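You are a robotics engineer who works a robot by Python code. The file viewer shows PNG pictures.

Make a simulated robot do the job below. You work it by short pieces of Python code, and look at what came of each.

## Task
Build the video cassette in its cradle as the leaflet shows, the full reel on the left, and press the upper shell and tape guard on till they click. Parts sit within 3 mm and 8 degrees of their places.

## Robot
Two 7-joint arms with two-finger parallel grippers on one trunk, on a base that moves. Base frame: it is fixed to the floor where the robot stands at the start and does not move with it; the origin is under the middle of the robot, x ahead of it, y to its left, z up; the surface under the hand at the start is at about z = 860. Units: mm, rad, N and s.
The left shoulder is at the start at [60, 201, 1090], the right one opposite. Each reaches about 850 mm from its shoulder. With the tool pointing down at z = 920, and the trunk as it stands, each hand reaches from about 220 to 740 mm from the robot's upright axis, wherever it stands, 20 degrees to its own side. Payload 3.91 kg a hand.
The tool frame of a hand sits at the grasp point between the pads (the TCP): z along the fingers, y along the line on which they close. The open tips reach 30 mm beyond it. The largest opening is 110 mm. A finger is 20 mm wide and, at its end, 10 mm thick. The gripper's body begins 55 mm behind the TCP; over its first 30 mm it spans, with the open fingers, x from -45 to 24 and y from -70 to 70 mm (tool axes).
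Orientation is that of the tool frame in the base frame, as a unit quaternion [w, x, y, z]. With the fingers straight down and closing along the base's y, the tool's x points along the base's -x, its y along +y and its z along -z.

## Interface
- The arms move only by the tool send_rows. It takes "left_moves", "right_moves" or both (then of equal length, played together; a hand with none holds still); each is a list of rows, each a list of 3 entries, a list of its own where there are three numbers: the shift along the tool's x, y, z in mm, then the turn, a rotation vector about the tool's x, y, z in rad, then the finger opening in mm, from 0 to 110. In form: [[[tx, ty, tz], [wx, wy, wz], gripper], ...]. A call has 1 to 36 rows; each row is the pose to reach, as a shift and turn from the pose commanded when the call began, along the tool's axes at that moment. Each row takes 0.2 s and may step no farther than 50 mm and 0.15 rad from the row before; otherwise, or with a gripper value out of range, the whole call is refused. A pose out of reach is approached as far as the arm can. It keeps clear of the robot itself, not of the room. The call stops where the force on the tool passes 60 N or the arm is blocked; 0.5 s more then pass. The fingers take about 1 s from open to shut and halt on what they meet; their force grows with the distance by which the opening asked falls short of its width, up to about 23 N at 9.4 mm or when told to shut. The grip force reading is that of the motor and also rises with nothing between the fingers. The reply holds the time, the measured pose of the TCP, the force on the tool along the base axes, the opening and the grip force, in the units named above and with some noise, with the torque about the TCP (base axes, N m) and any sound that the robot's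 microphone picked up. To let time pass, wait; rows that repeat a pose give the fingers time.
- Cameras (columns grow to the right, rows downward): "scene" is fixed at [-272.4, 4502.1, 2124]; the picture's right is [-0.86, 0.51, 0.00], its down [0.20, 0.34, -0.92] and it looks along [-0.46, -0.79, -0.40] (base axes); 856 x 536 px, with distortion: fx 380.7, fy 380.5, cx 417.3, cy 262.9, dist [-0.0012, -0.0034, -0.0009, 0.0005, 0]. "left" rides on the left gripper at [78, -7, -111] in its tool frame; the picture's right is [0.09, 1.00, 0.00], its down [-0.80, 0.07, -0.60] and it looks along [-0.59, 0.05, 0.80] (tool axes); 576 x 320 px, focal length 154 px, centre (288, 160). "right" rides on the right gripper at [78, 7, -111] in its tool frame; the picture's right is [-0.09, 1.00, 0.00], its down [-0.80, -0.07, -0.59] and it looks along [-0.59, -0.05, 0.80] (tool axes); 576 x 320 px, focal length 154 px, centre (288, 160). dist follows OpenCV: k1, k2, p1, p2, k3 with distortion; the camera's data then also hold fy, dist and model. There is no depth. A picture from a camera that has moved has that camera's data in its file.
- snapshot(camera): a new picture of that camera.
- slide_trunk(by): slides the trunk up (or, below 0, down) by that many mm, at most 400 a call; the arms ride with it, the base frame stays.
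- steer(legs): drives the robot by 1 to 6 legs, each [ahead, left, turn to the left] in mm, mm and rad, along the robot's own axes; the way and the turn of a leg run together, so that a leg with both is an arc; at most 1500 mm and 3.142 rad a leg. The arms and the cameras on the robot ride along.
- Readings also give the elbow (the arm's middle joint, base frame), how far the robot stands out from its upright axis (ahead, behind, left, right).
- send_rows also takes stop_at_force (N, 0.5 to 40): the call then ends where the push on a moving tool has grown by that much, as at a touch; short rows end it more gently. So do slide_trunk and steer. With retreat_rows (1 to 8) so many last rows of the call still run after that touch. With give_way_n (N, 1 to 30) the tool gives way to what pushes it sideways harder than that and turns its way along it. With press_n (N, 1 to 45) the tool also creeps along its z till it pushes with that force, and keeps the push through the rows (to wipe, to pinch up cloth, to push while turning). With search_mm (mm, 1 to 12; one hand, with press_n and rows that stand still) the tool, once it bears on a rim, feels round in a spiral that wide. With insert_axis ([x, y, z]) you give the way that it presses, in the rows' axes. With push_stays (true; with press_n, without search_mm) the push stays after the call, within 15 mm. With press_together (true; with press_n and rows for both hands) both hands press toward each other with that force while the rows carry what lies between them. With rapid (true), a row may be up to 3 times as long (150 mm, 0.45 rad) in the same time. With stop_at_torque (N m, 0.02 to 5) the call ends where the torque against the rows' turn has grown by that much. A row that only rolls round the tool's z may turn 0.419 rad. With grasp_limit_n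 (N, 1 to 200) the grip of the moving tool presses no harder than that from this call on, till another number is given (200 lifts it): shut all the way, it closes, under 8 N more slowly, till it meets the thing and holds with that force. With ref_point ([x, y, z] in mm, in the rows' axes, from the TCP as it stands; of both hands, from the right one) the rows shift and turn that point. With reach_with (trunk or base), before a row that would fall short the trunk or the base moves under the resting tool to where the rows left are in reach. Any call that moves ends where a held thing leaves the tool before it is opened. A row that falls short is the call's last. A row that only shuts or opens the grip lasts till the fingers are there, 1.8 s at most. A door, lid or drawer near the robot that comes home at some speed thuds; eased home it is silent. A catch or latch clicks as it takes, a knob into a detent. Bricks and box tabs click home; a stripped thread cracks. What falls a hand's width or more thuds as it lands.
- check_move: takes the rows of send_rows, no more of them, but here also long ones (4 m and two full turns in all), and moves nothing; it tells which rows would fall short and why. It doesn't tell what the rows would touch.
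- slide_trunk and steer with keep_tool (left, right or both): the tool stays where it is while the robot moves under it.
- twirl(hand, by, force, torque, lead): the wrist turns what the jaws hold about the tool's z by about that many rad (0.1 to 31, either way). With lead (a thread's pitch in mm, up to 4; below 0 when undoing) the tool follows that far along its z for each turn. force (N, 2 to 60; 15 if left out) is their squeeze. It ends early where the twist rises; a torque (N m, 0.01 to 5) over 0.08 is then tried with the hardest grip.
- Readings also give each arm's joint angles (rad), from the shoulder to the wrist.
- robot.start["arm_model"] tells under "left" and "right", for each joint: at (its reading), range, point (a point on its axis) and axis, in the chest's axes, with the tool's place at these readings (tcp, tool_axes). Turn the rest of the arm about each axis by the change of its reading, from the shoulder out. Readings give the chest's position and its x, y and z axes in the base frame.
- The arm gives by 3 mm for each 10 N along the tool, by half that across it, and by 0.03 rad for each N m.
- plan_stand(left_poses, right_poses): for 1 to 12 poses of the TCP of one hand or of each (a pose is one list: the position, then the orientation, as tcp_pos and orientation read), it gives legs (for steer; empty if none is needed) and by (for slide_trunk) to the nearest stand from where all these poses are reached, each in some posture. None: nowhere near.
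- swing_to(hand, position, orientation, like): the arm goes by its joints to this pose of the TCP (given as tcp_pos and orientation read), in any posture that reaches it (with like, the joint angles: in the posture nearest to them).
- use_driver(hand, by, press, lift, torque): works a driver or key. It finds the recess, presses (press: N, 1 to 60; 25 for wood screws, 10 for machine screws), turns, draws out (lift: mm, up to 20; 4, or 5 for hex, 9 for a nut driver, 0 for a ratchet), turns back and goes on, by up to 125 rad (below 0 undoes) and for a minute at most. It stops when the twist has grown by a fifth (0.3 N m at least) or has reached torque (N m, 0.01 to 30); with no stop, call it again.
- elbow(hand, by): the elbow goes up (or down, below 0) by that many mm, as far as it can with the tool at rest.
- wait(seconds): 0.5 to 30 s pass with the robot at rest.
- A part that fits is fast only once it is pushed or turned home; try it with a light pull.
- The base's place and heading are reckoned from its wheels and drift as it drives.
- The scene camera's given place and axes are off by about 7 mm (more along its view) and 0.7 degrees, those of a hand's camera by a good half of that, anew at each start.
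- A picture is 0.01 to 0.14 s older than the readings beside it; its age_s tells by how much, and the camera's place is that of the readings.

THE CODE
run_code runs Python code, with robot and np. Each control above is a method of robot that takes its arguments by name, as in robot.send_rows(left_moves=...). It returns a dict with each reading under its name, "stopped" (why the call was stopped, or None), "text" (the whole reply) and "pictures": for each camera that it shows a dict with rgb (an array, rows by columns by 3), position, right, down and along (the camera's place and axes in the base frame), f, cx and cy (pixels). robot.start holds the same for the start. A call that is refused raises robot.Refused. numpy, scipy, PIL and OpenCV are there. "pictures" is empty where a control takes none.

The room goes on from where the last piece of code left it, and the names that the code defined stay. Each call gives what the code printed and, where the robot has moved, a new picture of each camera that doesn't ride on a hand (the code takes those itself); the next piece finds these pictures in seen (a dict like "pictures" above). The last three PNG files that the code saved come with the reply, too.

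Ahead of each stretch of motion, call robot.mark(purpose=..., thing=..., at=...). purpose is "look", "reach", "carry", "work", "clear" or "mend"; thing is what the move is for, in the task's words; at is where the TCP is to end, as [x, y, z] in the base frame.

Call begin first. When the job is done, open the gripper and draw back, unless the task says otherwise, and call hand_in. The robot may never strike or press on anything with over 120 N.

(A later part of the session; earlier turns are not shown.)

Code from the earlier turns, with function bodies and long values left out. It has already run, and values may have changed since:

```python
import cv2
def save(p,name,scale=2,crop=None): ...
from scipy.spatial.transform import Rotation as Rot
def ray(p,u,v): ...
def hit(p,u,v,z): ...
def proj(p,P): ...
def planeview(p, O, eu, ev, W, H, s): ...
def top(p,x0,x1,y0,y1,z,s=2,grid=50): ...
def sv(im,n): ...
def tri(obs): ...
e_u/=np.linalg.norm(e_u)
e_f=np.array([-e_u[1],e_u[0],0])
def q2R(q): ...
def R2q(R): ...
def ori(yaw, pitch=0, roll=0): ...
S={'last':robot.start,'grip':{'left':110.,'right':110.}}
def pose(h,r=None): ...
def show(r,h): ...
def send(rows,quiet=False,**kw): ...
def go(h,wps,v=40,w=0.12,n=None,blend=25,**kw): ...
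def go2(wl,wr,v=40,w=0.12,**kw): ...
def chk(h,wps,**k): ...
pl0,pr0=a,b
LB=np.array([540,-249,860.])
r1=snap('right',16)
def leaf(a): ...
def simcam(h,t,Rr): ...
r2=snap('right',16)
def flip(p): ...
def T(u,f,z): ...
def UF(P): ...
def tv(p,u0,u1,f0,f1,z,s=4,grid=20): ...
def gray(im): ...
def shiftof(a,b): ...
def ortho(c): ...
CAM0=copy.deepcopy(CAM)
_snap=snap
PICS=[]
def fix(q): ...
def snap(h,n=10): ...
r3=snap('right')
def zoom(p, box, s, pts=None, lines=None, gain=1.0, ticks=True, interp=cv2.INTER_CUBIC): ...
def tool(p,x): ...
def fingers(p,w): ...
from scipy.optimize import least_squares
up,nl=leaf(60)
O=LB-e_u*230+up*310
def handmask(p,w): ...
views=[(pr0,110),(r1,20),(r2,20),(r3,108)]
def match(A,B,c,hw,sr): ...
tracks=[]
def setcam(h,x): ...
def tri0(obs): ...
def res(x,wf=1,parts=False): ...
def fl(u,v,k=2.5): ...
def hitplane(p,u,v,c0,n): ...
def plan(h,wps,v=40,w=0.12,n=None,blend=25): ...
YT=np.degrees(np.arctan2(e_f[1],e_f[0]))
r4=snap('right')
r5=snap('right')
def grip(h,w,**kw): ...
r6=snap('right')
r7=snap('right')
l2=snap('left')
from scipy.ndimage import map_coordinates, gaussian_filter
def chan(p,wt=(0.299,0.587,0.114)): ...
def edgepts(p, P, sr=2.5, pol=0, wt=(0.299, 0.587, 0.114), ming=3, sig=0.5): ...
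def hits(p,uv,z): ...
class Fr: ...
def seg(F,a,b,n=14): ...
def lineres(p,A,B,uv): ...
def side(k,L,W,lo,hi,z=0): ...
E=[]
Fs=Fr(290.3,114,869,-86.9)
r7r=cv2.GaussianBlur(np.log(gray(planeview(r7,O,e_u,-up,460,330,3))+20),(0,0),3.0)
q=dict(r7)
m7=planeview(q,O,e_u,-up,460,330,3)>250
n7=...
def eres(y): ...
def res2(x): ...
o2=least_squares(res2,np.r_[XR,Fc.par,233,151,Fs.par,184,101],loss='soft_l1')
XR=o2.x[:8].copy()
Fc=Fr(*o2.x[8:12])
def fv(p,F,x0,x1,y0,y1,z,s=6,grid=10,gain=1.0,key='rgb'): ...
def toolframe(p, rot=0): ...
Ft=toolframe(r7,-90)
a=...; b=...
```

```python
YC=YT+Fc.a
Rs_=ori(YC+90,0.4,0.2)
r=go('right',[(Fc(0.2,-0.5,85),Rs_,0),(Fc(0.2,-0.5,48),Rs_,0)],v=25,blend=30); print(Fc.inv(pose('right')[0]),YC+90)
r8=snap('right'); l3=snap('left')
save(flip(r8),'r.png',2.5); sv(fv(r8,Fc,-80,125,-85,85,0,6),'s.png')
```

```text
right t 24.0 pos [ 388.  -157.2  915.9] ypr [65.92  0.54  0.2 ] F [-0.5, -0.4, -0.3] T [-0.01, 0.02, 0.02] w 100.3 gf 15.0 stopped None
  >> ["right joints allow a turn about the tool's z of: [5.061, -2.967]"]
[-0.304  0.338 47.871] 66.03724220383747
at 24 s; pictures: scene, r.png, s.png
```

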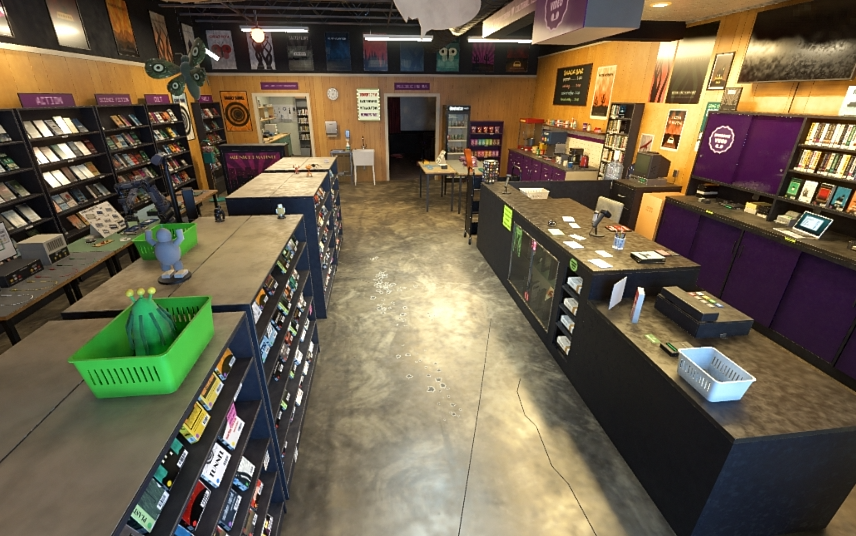

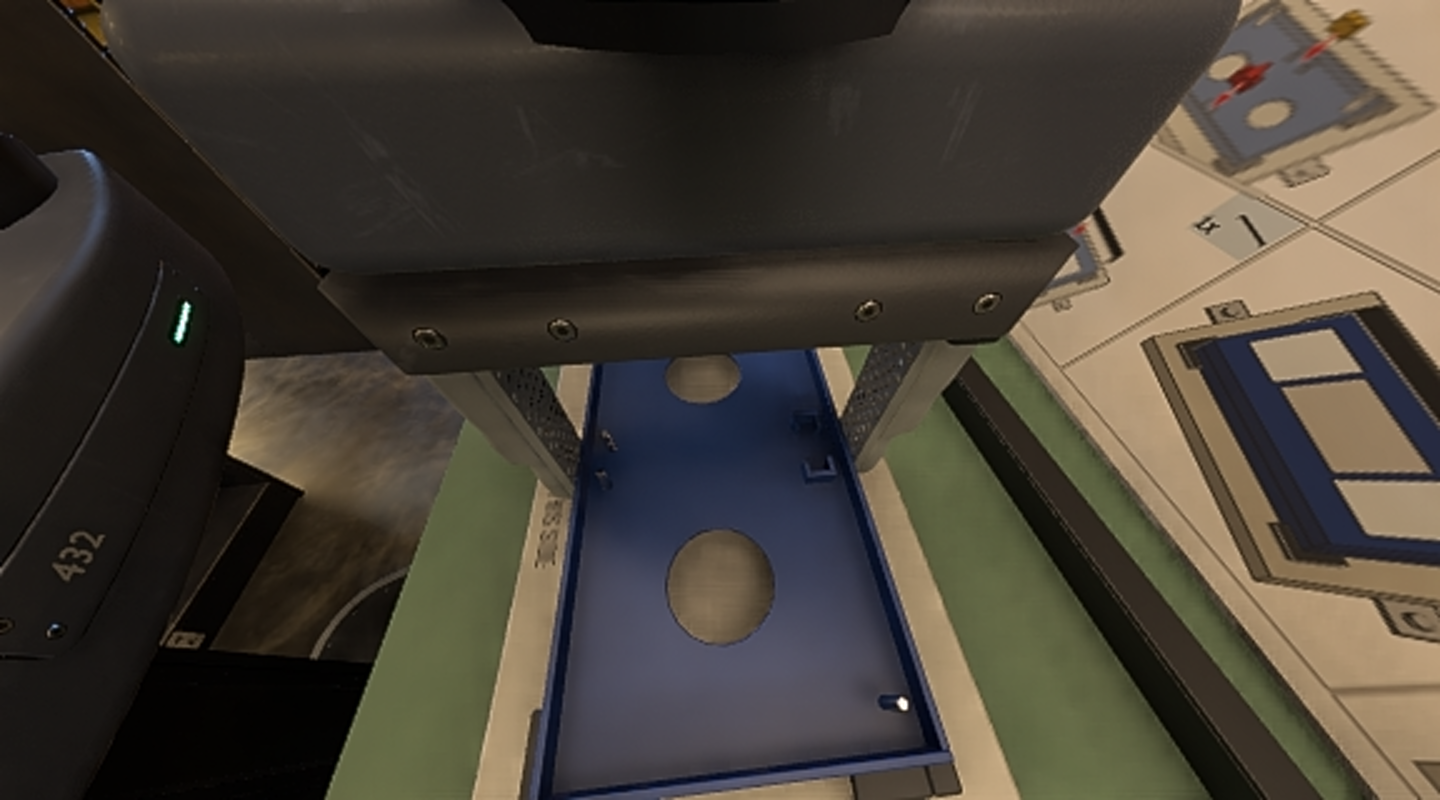

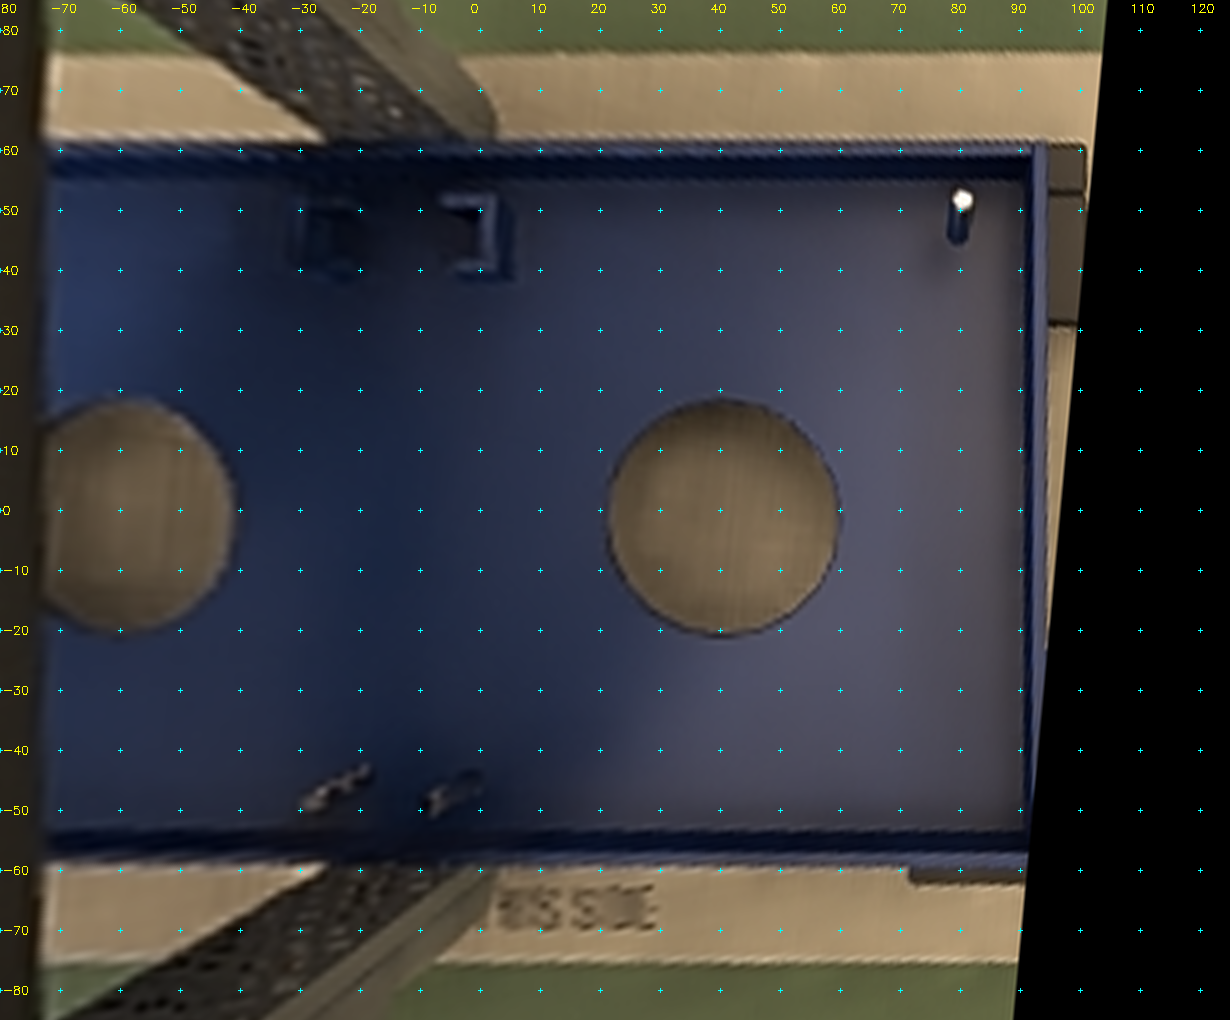

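```python
r=go('right',[(Fc(-0.3,-0.7,42),Rs_,0),(Fc(-0.3,-0.7,29.5),Rs_,0)],v=2.2,stop_at_force=3); print(Fc.inv(pose('right')[0]))
r9=snap('right'); l4=snap('left')
save(flip(l4),'r.png',2.5); sv(fv(r9,Fc,-80,125,-85,85,5,6),'s.png')
```

```text
right t 26.2 pos [ 388.  -157.6  906.3] ypr [65.92  0.38  0.16] F [0.0, -0.6, -0.3] T [0.01, -0.02, 0.0] w 100.3 gf 14.3 stopped stopped in row 9 (right hand): the force on the tool changed by as much as was asked; the commanded pose now lies on the row's line, as far along as the tool got
  >> ["right joints allow a turn about the tool's z of: [5.061, -2.967]", "stopped in row 9 (right hand): the force on the tool changed by as much as was asked; the commanded pose now lies on the row's line, as far along as the tool got"]
[ 0.061  0.501 38.271]
at 26 s; pictures: scene, r.png, s.png
```

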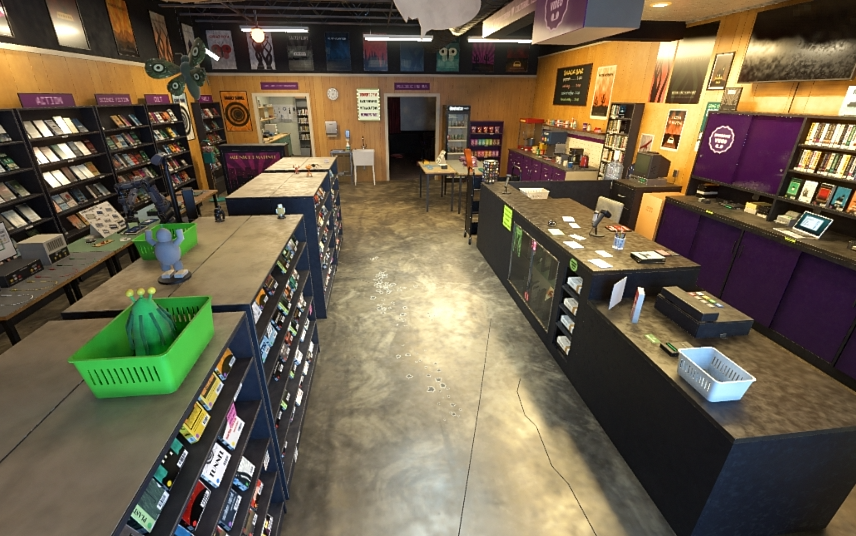

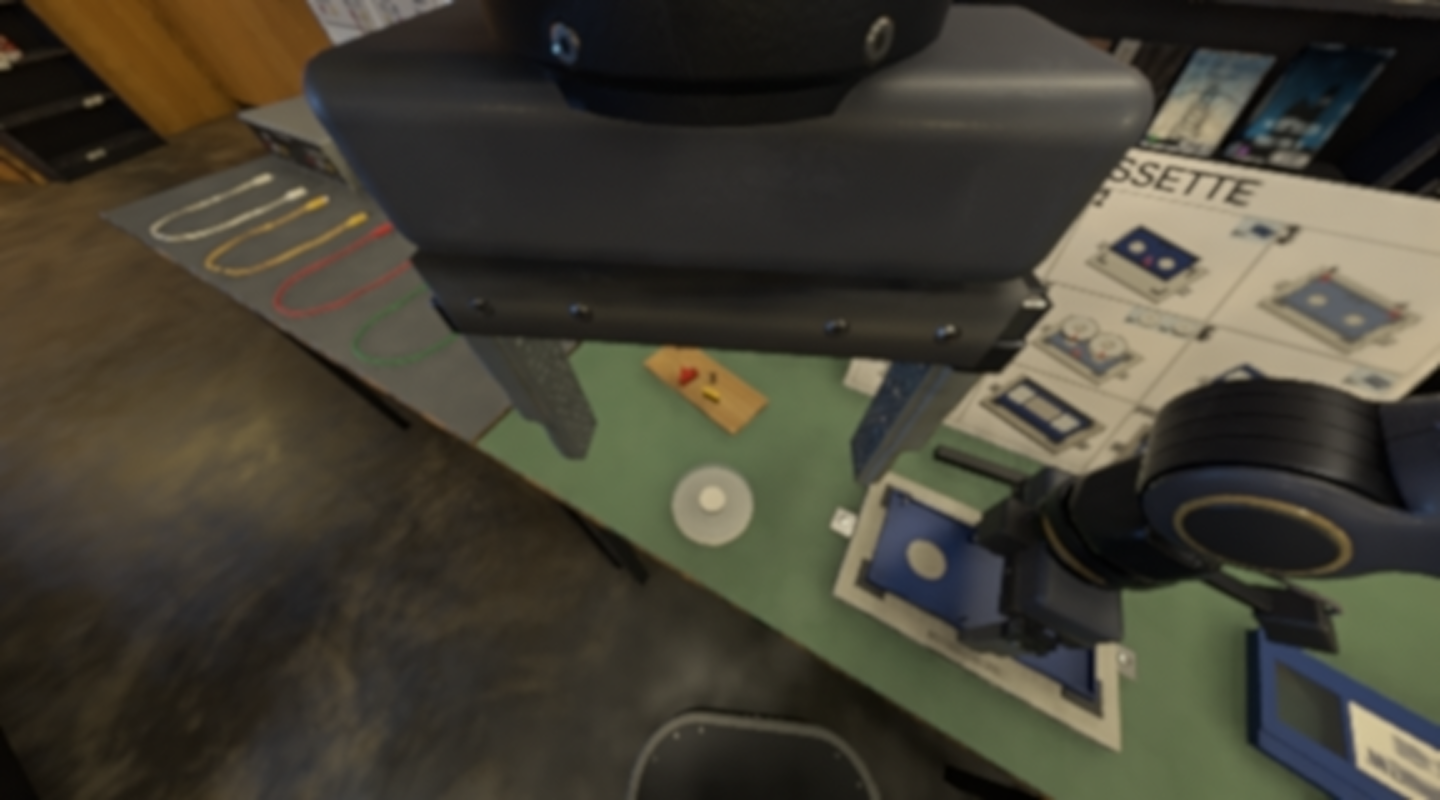

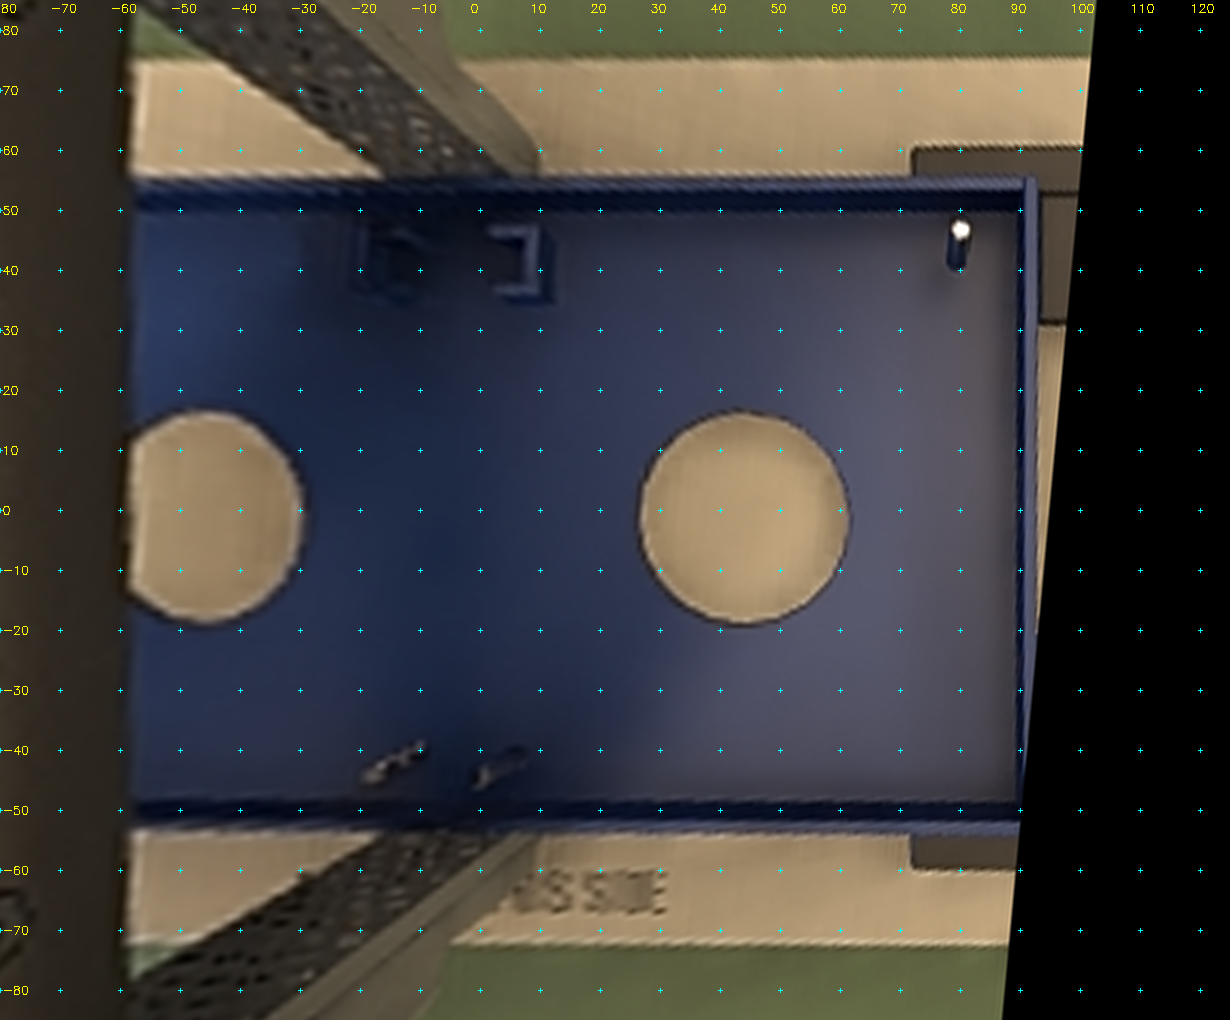

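```python
Fg=Fr(Fc.par[0],Fc.par[1]+0.5,868,Fc.a)
for p,W_,ss_ in [(r8,152,[('n',0,85),('f',5,95),('n',-65,-55),('f',-70,-55)]),(r9,153.3,[('n',5,85),('f',10,95),('f',-60,-48)])]:
    for k,lo,hi in ss_: E.append(('c',p,k,lo,hi,edgepts(p,seg(Fg,*side(k,233,W_,lo,hi),max(3,int((hi-lo)/10))),wt=(1,0,0))))
E=[e for e in E if not(e[1] is r5 and e[2]=='r')]
o2=least_squares(res2,o2.x,loss='soft_l1'); print(o2.x); res2(o2.x)
for e,rr in zip(E,eres(o2.x[8:])): print(e[0],[i for i,q in enumerate(PICS) if q is e[1]],e[2],len(rr),rr.mean().round(2),rr.std().round(2),end=' | ')
print()
for p in (pr0,r1,r2,r3,r4,r5,r6,r7,r8,r9):
    t,Rr=p['tcp']; print(Rr.inv().apply(p['given']['position']-t),Rr.inv().apply(p['given']['along']))
print(shiftof(r7['rgb'][10:150,200:350],r9['rgb'][10:150,200:350]), shiftof(r8['rgb'][25:55,205:235],r9['rgb'][25:55,205:235]))
sv(zoom(r9,(160,0,260,60),14,gain=1.4),'s.png')
sv(np.hstack([zoom(l4,(200,65,260,140),12,gain=1.4),zoom(l2,(200,65,260,140),12,gain=1.4)]),'l.png')
print(r['robot x, y, heading'],r['chest position'],r['chest axes'])
```

```text
[  -6.721   -2.754    5.49    -0.042   -0.138    0.242    0.82     1.134
  -24.598 -175.65   869.913   -0.907  229.697  149.872  290.404  113.059
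  870.331  -86.798  182.993  100.076]
c [0] n 22 0.03 0.08 | c [0] f 17 0.06 0.05 | c [0] l 5 -0.23 0.05 | c [0] l 3 -0.23 0.03 | c [0] r 5 -0.01 0.04 | c [0] r 5 0.03 0.16 | c [9] n 17 -0.16 0.04 | c [9] f 4 0.46 0.16 | c [9] f 3 0.18 0.24 | c [9] l 3 0.21 0.13 | c [9] l 3 0.43 0.01 | s [5] n 17 0.51 0.24 | s [5] f 17 0.29 0.15 | s [5] l 9 0.0 0.1 | s [5] r 9 0.34 0.15 | s [6] n 15 -0.25 0.12 | s [6] f 15 -0.49 0.14 | s [6] r 7 -0.19 0.09 | s [7] n 5 0.01 0.1 | s [7] f 6 0.15 0.1 | s [7] n 3 -0.08 0.13 | s [7] f 3 0.35 0.19 | s [1] f 10 0.05 0.08 | s [2] f 4 -0.28 0.16 | c [11] n 8 0.38 0.1 | c [11] f 9 0.24 0.07 | c [11] n 3 0.25 0.09 | c [11] f 3 0.21 0.02 | c [13] n 8 -0.17 0.1 | c [13] f 8 -1.77 0.26 | c [13] f 3 -1.12 0.05 | 
[  79.6    7.9 -110.8] [-0.591 -0.052  0.805]
[  78.498    5.923 -112.968] [-0.591 -0.052  0.805]
[  80.978    6.203 -111.914] [-0.594 -0.051  0.803]
[  80.572    6.095 -111.314] [-0.594 -0.052  0.803]
[  79.374    6.98  -111.314] [-0.593 -0.051  0.803]
[  80.551    6.01  -112.43 ] [-0.592 -0.051  0.804]
[  80.804    7.208 -112.189] [-0.591 -0.049  0.805]
[  78.138    7.741 -113.306] [-0.592 -0.053  0.804]
[  78.082    7.846 -112.112] [-0.592 -0.053  0.805]
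[  77.91     8.652 -111.394] [-0.593 -0.05   0.804]
[-0.583  0.28 ] [-0.116 -0.047]
[2.6, 2.2, -0.004] [3.4, -0.2, 1091.8] [[1.0, 0.0, -0.0016], [0.0, 1.0, 0.0003], [0.0016, -0.0003, 1.0]]
at 26 s; pictures: s.png, l.png
```

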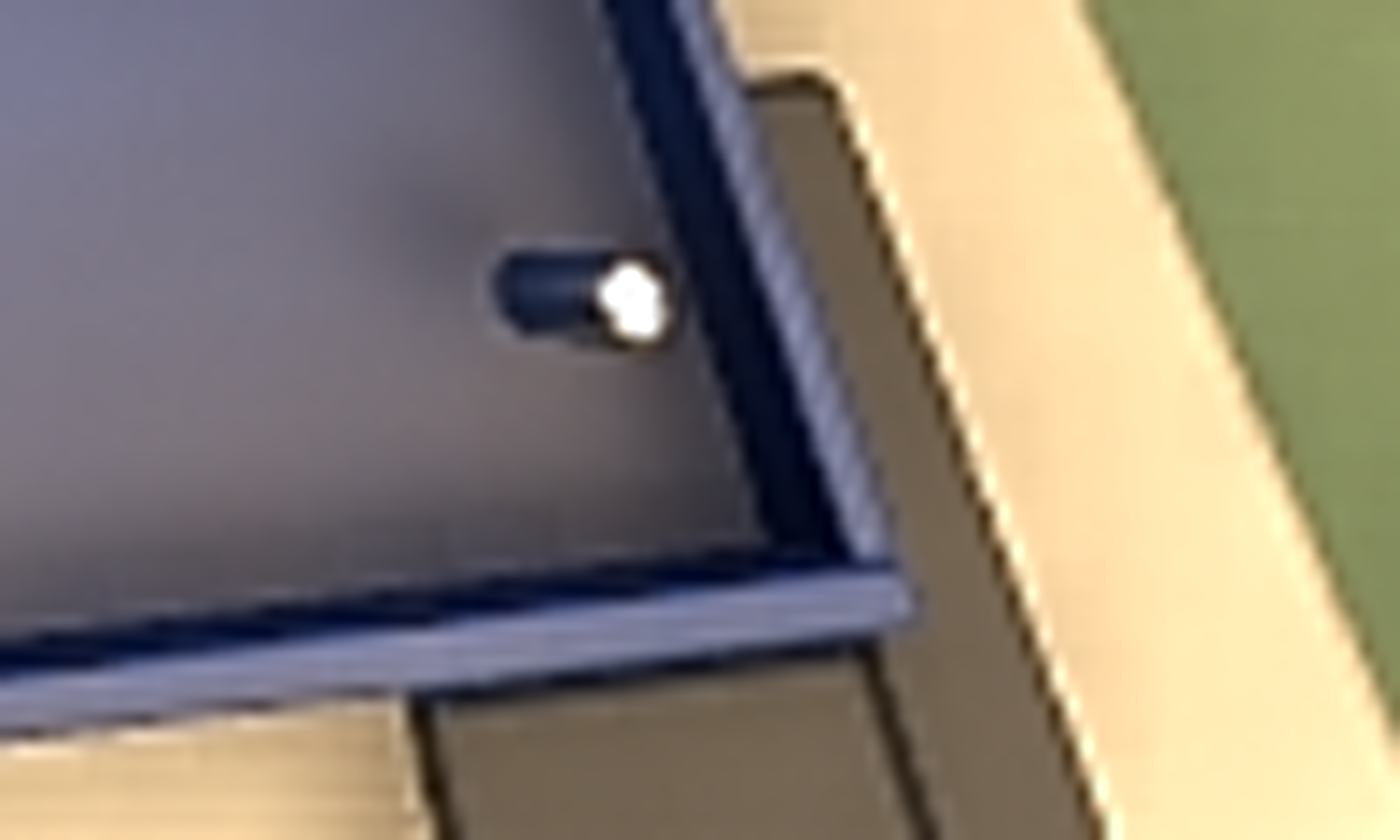

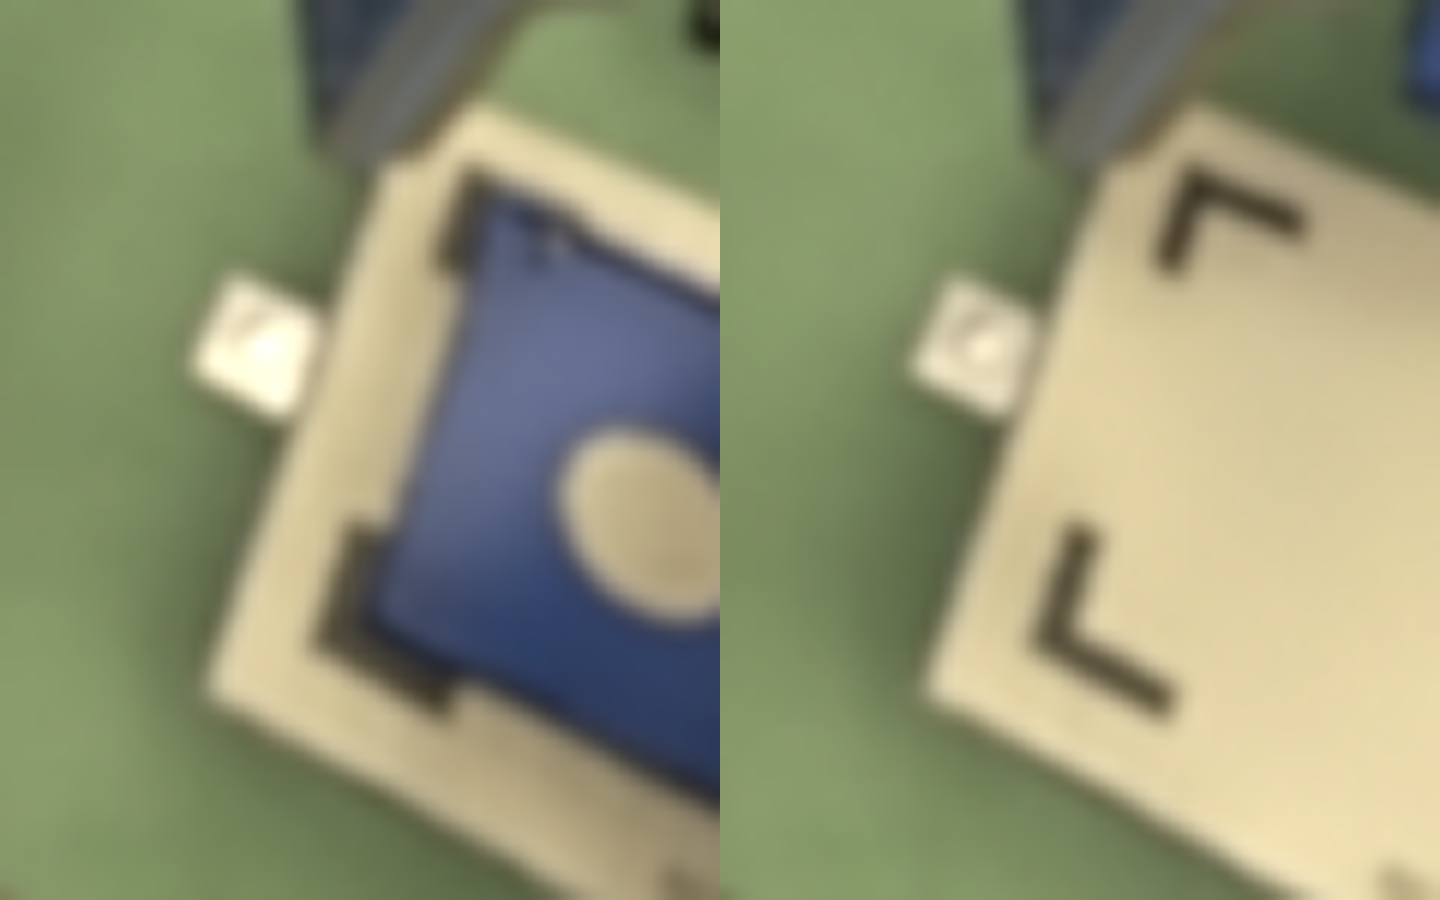

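```python
def step(cmd,meas,tg):
    return cmd[0]+cmd[1].apply(meas[1].inv().apply(np.array(tg[0])-meas[0])),cmd[1]*meas[1].inv()*tg[1]
c=pr0['tcp']; pr0['cmd']=c
u62,n62=leaf(62.5)
hist=[(r1,pr0['tcp'],(LB+u62*235+n62*210-ori(-23,29).apply([79.6,7.9,-110.8]),ori(-23,29))),(r2,r1['tcp'],([600.745,-204.208,1021.258],ori(-23,5))),(r3,(np.array([601.2,-205.3,1023.3]),r2['tcp'][1]),(T(305,100,1000),ori(-20))),(r4,r3['tcp'],(T(291.5,113,920),ori(YT+3.2))),(None,r4['tcp'],(T(291,113.3,903),ori(YT+3.15))),(r5,(np.array([530.9,-561.7,901.9]),ori(-20.04,-0.17,-0.38)),(T(290.7,113.3,891),ori(YT+3.15))),(r6,r5['tcp'],r5['tcp']),(r7,r6['tcp'],(T(-15,-85,985),ori(YT+89.1))),(r8,r7['tcp'],(Fc(0.2,-0.5,48),Rs_)),(r9,r8['tcp'],(Fc(-0.3,-0.7,38.3),Rs_))]
for p,m,tg in hist:
    c=step(c,m,tg)
    if p is not None: p['cmd']=c
def givenpose(p):
    g=p['given'];c=CAM0[p['hand']]; M=np.array([g['right'],g['down'],g['along']]).T@np.array([c['right'],c['down'],c['along']]); Rr=Rot.from_matrix(M); return g['position']-Rr.apply(c['pos']),Rr
RP=[pr0,r1,r2,r3,r4,r5,r6,r7,r8,r9]
for p in RP:
    p.setdefault('meas',p['tcp']); p['giv']=givenpose(p)
    print(p['meas'][0]-p['cmd'][0],np.degrees((p['meas'][1]*p['cmd'][1].inv()).as_rotvec()),'|',p['giv'][0]-p['cmd'][0],np.degrees((p['giv'][1]*p['cmd'][1].inv()).as_rotvec()))
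def mix(p,w):
    L_=[p['meas'],p['giv'],p['cmd']]; return sum(a*l[0] for a,l in zip(w,L_))/sum(w),Rot.concatenate([l[1] for l in L_]).mean(weights=np.array(w)+1e-9)
for w in [(1,0,0),(0,1,0),(0,0,1),(1,1,0),(1,1,1)]:
    for p in RP: p['tcp']=mix(p,w)
    o3=least_squares(res2,o2.x,loss='soft_l1',max_nfev=15); res2(o3.x); er=eres(o3.x[8:])
    print(w,round(o3.cost,1),'edge rms',np.sqrt(np.mean([e.mean()**2 for e in er])).round(3),o3.x)
for p in RP: p['tcp']=p['meas']
setcam('right',XR)
```

```text
[0. 0. 0.] [0. 0. 0.] | [-1.6  0.9 -0.2] [ 0.  0. -0.]
[-0.686  1.032 -1.098] [0.109 0.026 0.032] | [-2.412  0.475  0.427] [0.056 0.029 0.006]
[-0.308  0.114  1.264] [-0.174 -0.063 -0.07 ] | [-3.086  0.552  2.173] [-0.195 -0.246 -0.062]
[-1.491  0.858 -0.727] [ 0.224  0.216 -0.218] | [-3.792  0.758 -0.091] [ 0.115  0.017 -0.155]
[-1.67  -0.937  0.53 ] [0.316 0.084 0.036] | [-2.653 -0.571  1.07 ] [ 0.337 -0.108 -0.057]
[-0.152 -0.046 -0.255] [-0.061 -0.078 -0.265] | [-2.749 -0.01   1.223] [ 0.026 -0.174 -0.326]
[-0.052  0.154 -0.755] [ 0.052 -0.098 -0.039] | [-2.446  1.679  0.42 ] [ 0.156 -0.15   0.104]
[-2.42   0.045 -0.543] [ 0.181  0.123 -0.087] | [-2.956  0.3    1.883] [ 0.248  0.068 -0.153]
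[-1.53   0.502 -0.363] [ 0.306  0.065 -0.207] | [-2.178  0.781  0.819] [ 0.312 -0.026 -0.193]
[-0.589 -0.261 -0.388] [ 0.273  0.04  -0.327] | [-2.217  0.774  0.133] [ 0.371  0.035 -0.189]
(1, 0, 0) 231.5 edge rms 0.452 [  -6.721   -2.754    5.49    -0.042   -0.138    0.242    0.82     1.134
  -24.598 -175.65   869.913   -0.907  229.697  149.872  290.404  113.059
  870.331  -86.798  182.993  100.076]
(0, 1, 0) 160.1 edge rms 0.283 [  -7.856   -2.415    1.684   -0.162   -0.129    0.425    0.268   -4.332
  -25.66  -177.051  876.278   -1.119  229.224  148.82   290.335  113.097
  874.616  -87.027  182.758  100.444]
(0, 0, 1) 291.9 edge rms 0.563 [  -8.278   -2.717   -0.783   -0.378   -0.144    0.418    0.006   -7.721
  -27.498 -174.697  876.496   -1.025  230.05   150.271  288.865  117.412
  875.531  -86.922  185.535  100.958]
(1, 1, 0) 145.8 edge rms 0.233 [  -7.18    -2.559    3.63    -0.09    -0.156    0.335    0.622   -1.34
  -25.025 -176.255  873.259   -1.028  229.366  149.308  290.413  113.039
  872.519  -86.895  182.895  100.289]
(1, 1, 1) 150.9 edge rms 0.256 [  -7.505   -2.604    2.156   -0.182   -0.16     0.381    0.432   -3.394
  -25.811 -175.699  874.373   -1.07   229.602  149.63   289.925  114.589
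  873.194  -86.941  184.126  100.694]
at 26 s; pictures: none, as the robot has not moved
```

```python
def fuse(p):
    p.setdefault('meas',p['tcp']); p['giv']=givenpose(p)
    p['tcp']=((p['meas'][0]+p['giv'][0])/2,Rot.concatenate([p['meas'][1],p['giv'][1]]).mean()); return fix(p)
for p in PICS: fuse(p)
def snap(h,n=10):
    q=_snap(h,n); q['tcp']=rawpose(h); fuse(fix(q)); S['fused'][h]=(S['last']['t'],q['tcp']); return q
rawpose=pose; S['fused']={}
def pose(h,r=None):
    if r is None and h in S['fused'] and S['fused'][h][0]==S['last']['t']: return S['fused'][h][1]
    return rawpose(h,r)
o2=least_squares(res2,o2.x,loss='soft_l1',max_nfev=20); XR=o2.x[:8].copy(); setcam('right',XR); Fc=Fr(*o2.x[8:12]); YC=YT+Fc.a; print(o2.x)
robot.mark(purpose='clear',thing='lower shell',at=Fc(15,0,115).tolist())
r=grip('right',110)
r10=snap('right')
p0=pose('right')[0]
r=go('right',[(p0+[0,0,30],None,110),(Fc(15,0,115),ori(YC+90),110)],v=30)
r11=snap('right'); l5=snap('left')
sv(fv(r10,Fc,-80,125,-85,85,12,6),'r.png'); sv(fv(r11,Fc,-110,110,-70,70,12,7,gain=1.3),'s.png')
sv(np.vstack([tv(pr0,-520,-260,-160,0,875,4),tv(l5,-520,-260,-160,0,875,4)]),'l.png')
```

```text
[  -7.18    -2.559    3.63    -0.09    -0.156    0.335    0.622   -1.34
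  -25.025 -176.255  873.259   -1.028  229.366  149.308  290.413  113.039
  872.519  -86.895  182.895  100.289]
right t 27.2 pos [ 387.6 -157.7  906.1] ypr [65.92  0.38  0.16] F [0.8, 0.2, 0.4] T [-0.01, -0.02, 0.03] w 110.2 gf 0.0 stopped None
  >> ["right joints allow a turn about the tool's z of: [5.061, -2.967]"]
right t 28.6 pos [ 380.4 -169.9  987.3] ypr [65.92 -0.19 -0.29] F [-0.5, -0.4, 0.4] T [0.01, 0.0, -0.01] w 110.2 gf 0.0 stopped None
  >> ["right joints allow a turn about the tool's z of: [3.665, -2.967]"]
at 29 s; pictures: scene, r.png, s.png, l.png
```

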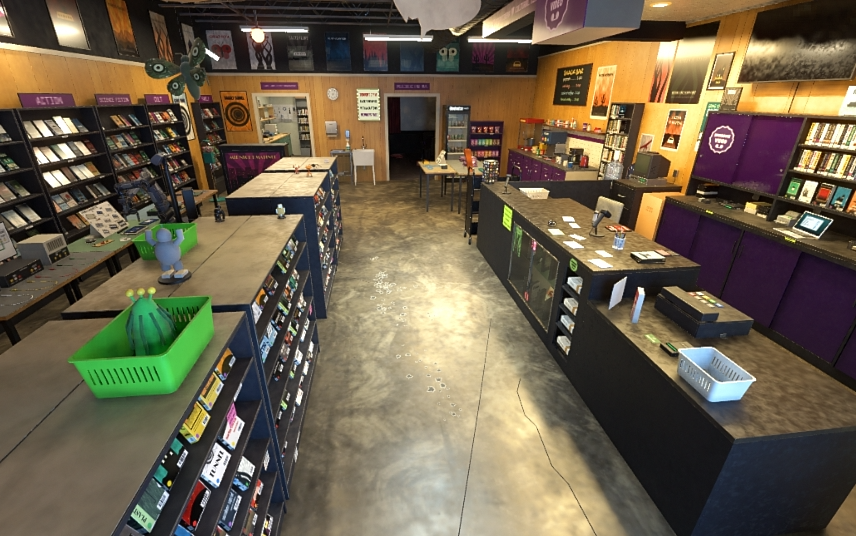

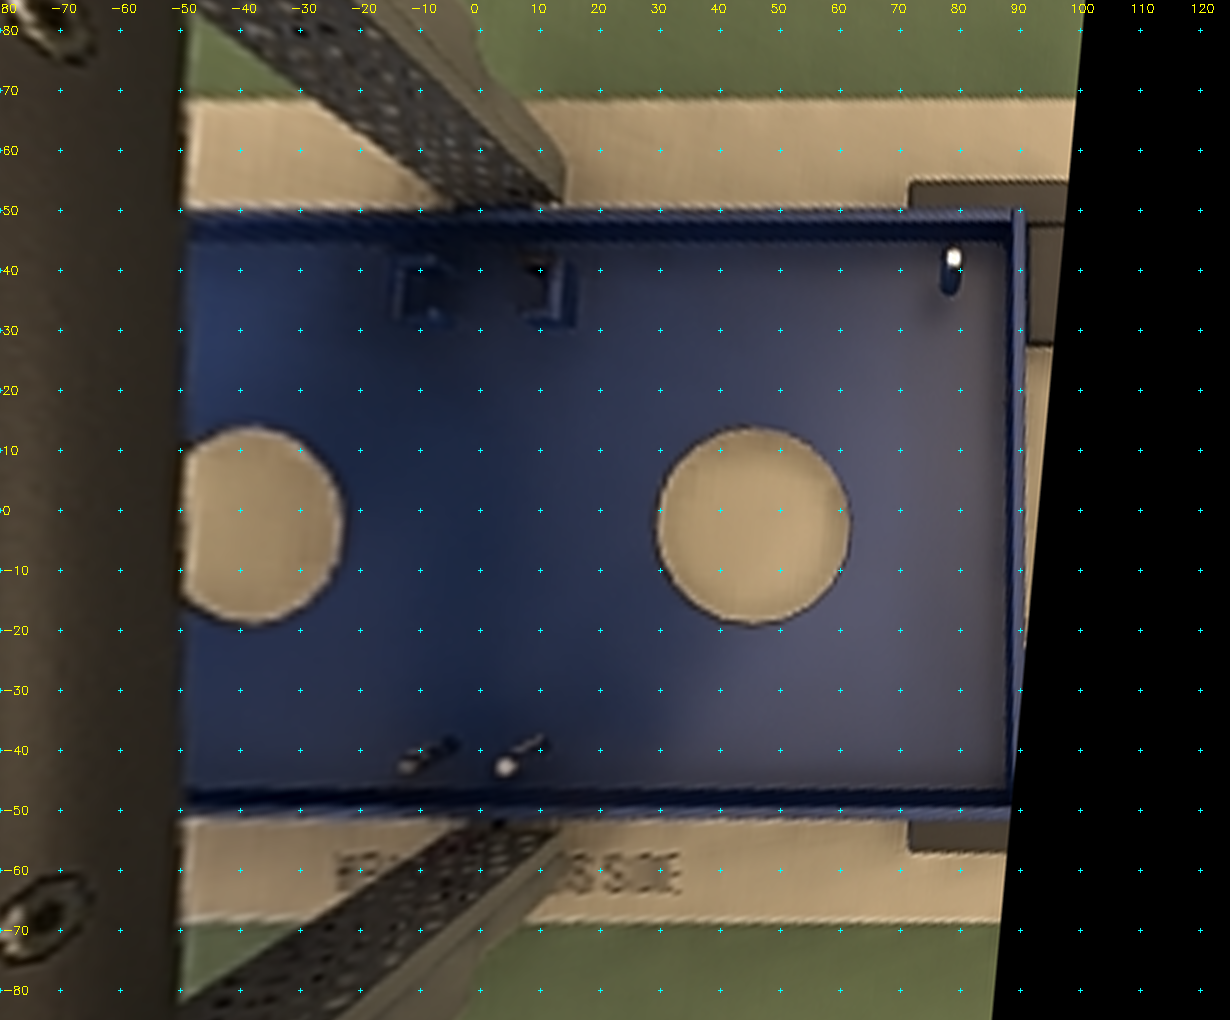

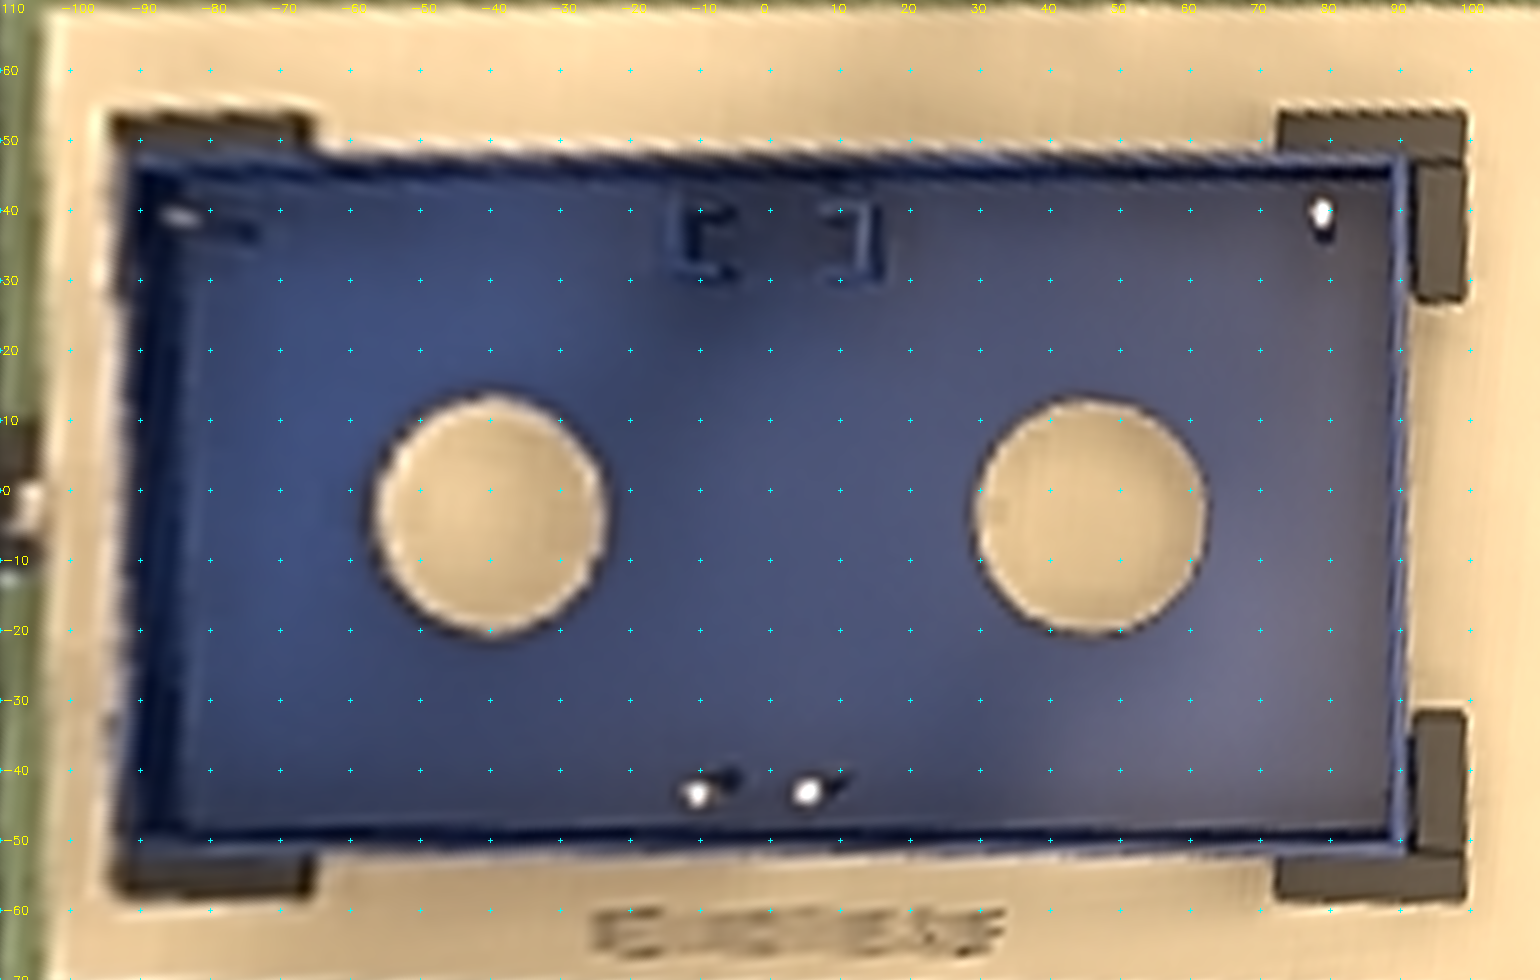

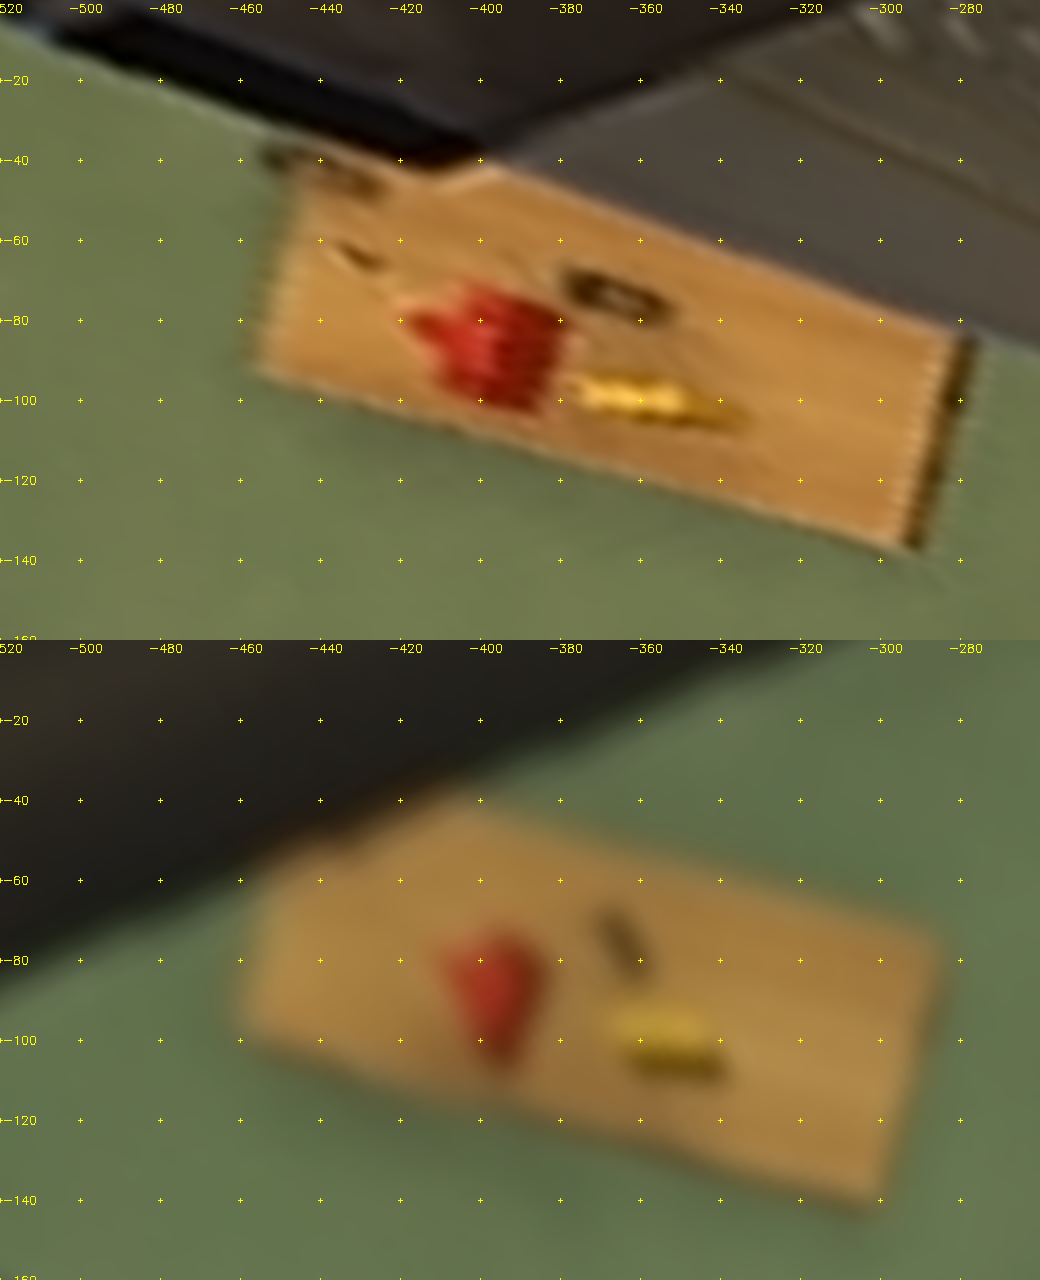

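```python
tl=T(-375,-72,975)
robot.mark(purpose='reach',thing='guide roller',at=T(-362,-76,908).tolist())
r=go2([(tl,ori(YC),22)],[(T(285,-160,990),ori(YT+80.5),110)])
l6=snap('left',24); r12=snap('right')
print(UF(pose('left')[0]),UF(pose('right')[0]))
save(flip(l6),'l.png',2.5); save(flip(r12),'r.png',2.5); sv(tv(l6,-480,-270,-160,-10,875,7,10),'s.png')
```

```text
left t 31.6 pos [619.2 123.6 973.9] ypr [-24.01   0.02  -0.11] F [-0.5, -0.2, 0.5] T [0.01, 0.0, 0.0] w 21.8 gf 0.0 stopped None
  >> ["left joints allow a turn about the tool's z of: [3.142, -3.491]", "right joints allow a turn about the tool's z of: [4.538, -1.571]"]
right t 31.6 pos [ 284.  -449.7  990. ] ypr [58.   -0.06 -0.1 ] F [0.0, 0.4, -0.3] T [-0.02, 0.01, 0.01] w 110.2 gf 0.0 stopped None
  >> ["left joints allow a turn about the tool's z of: [3.142, -3.491]", "right joints allow a turn about the tool's z of: [4.538, -1.571]"]
[-373.815  -72.884  974.564] [ 285.144 -157.38   991.01 ]
at 32 s; pictures: scene, l.png, r.png, s.png
```

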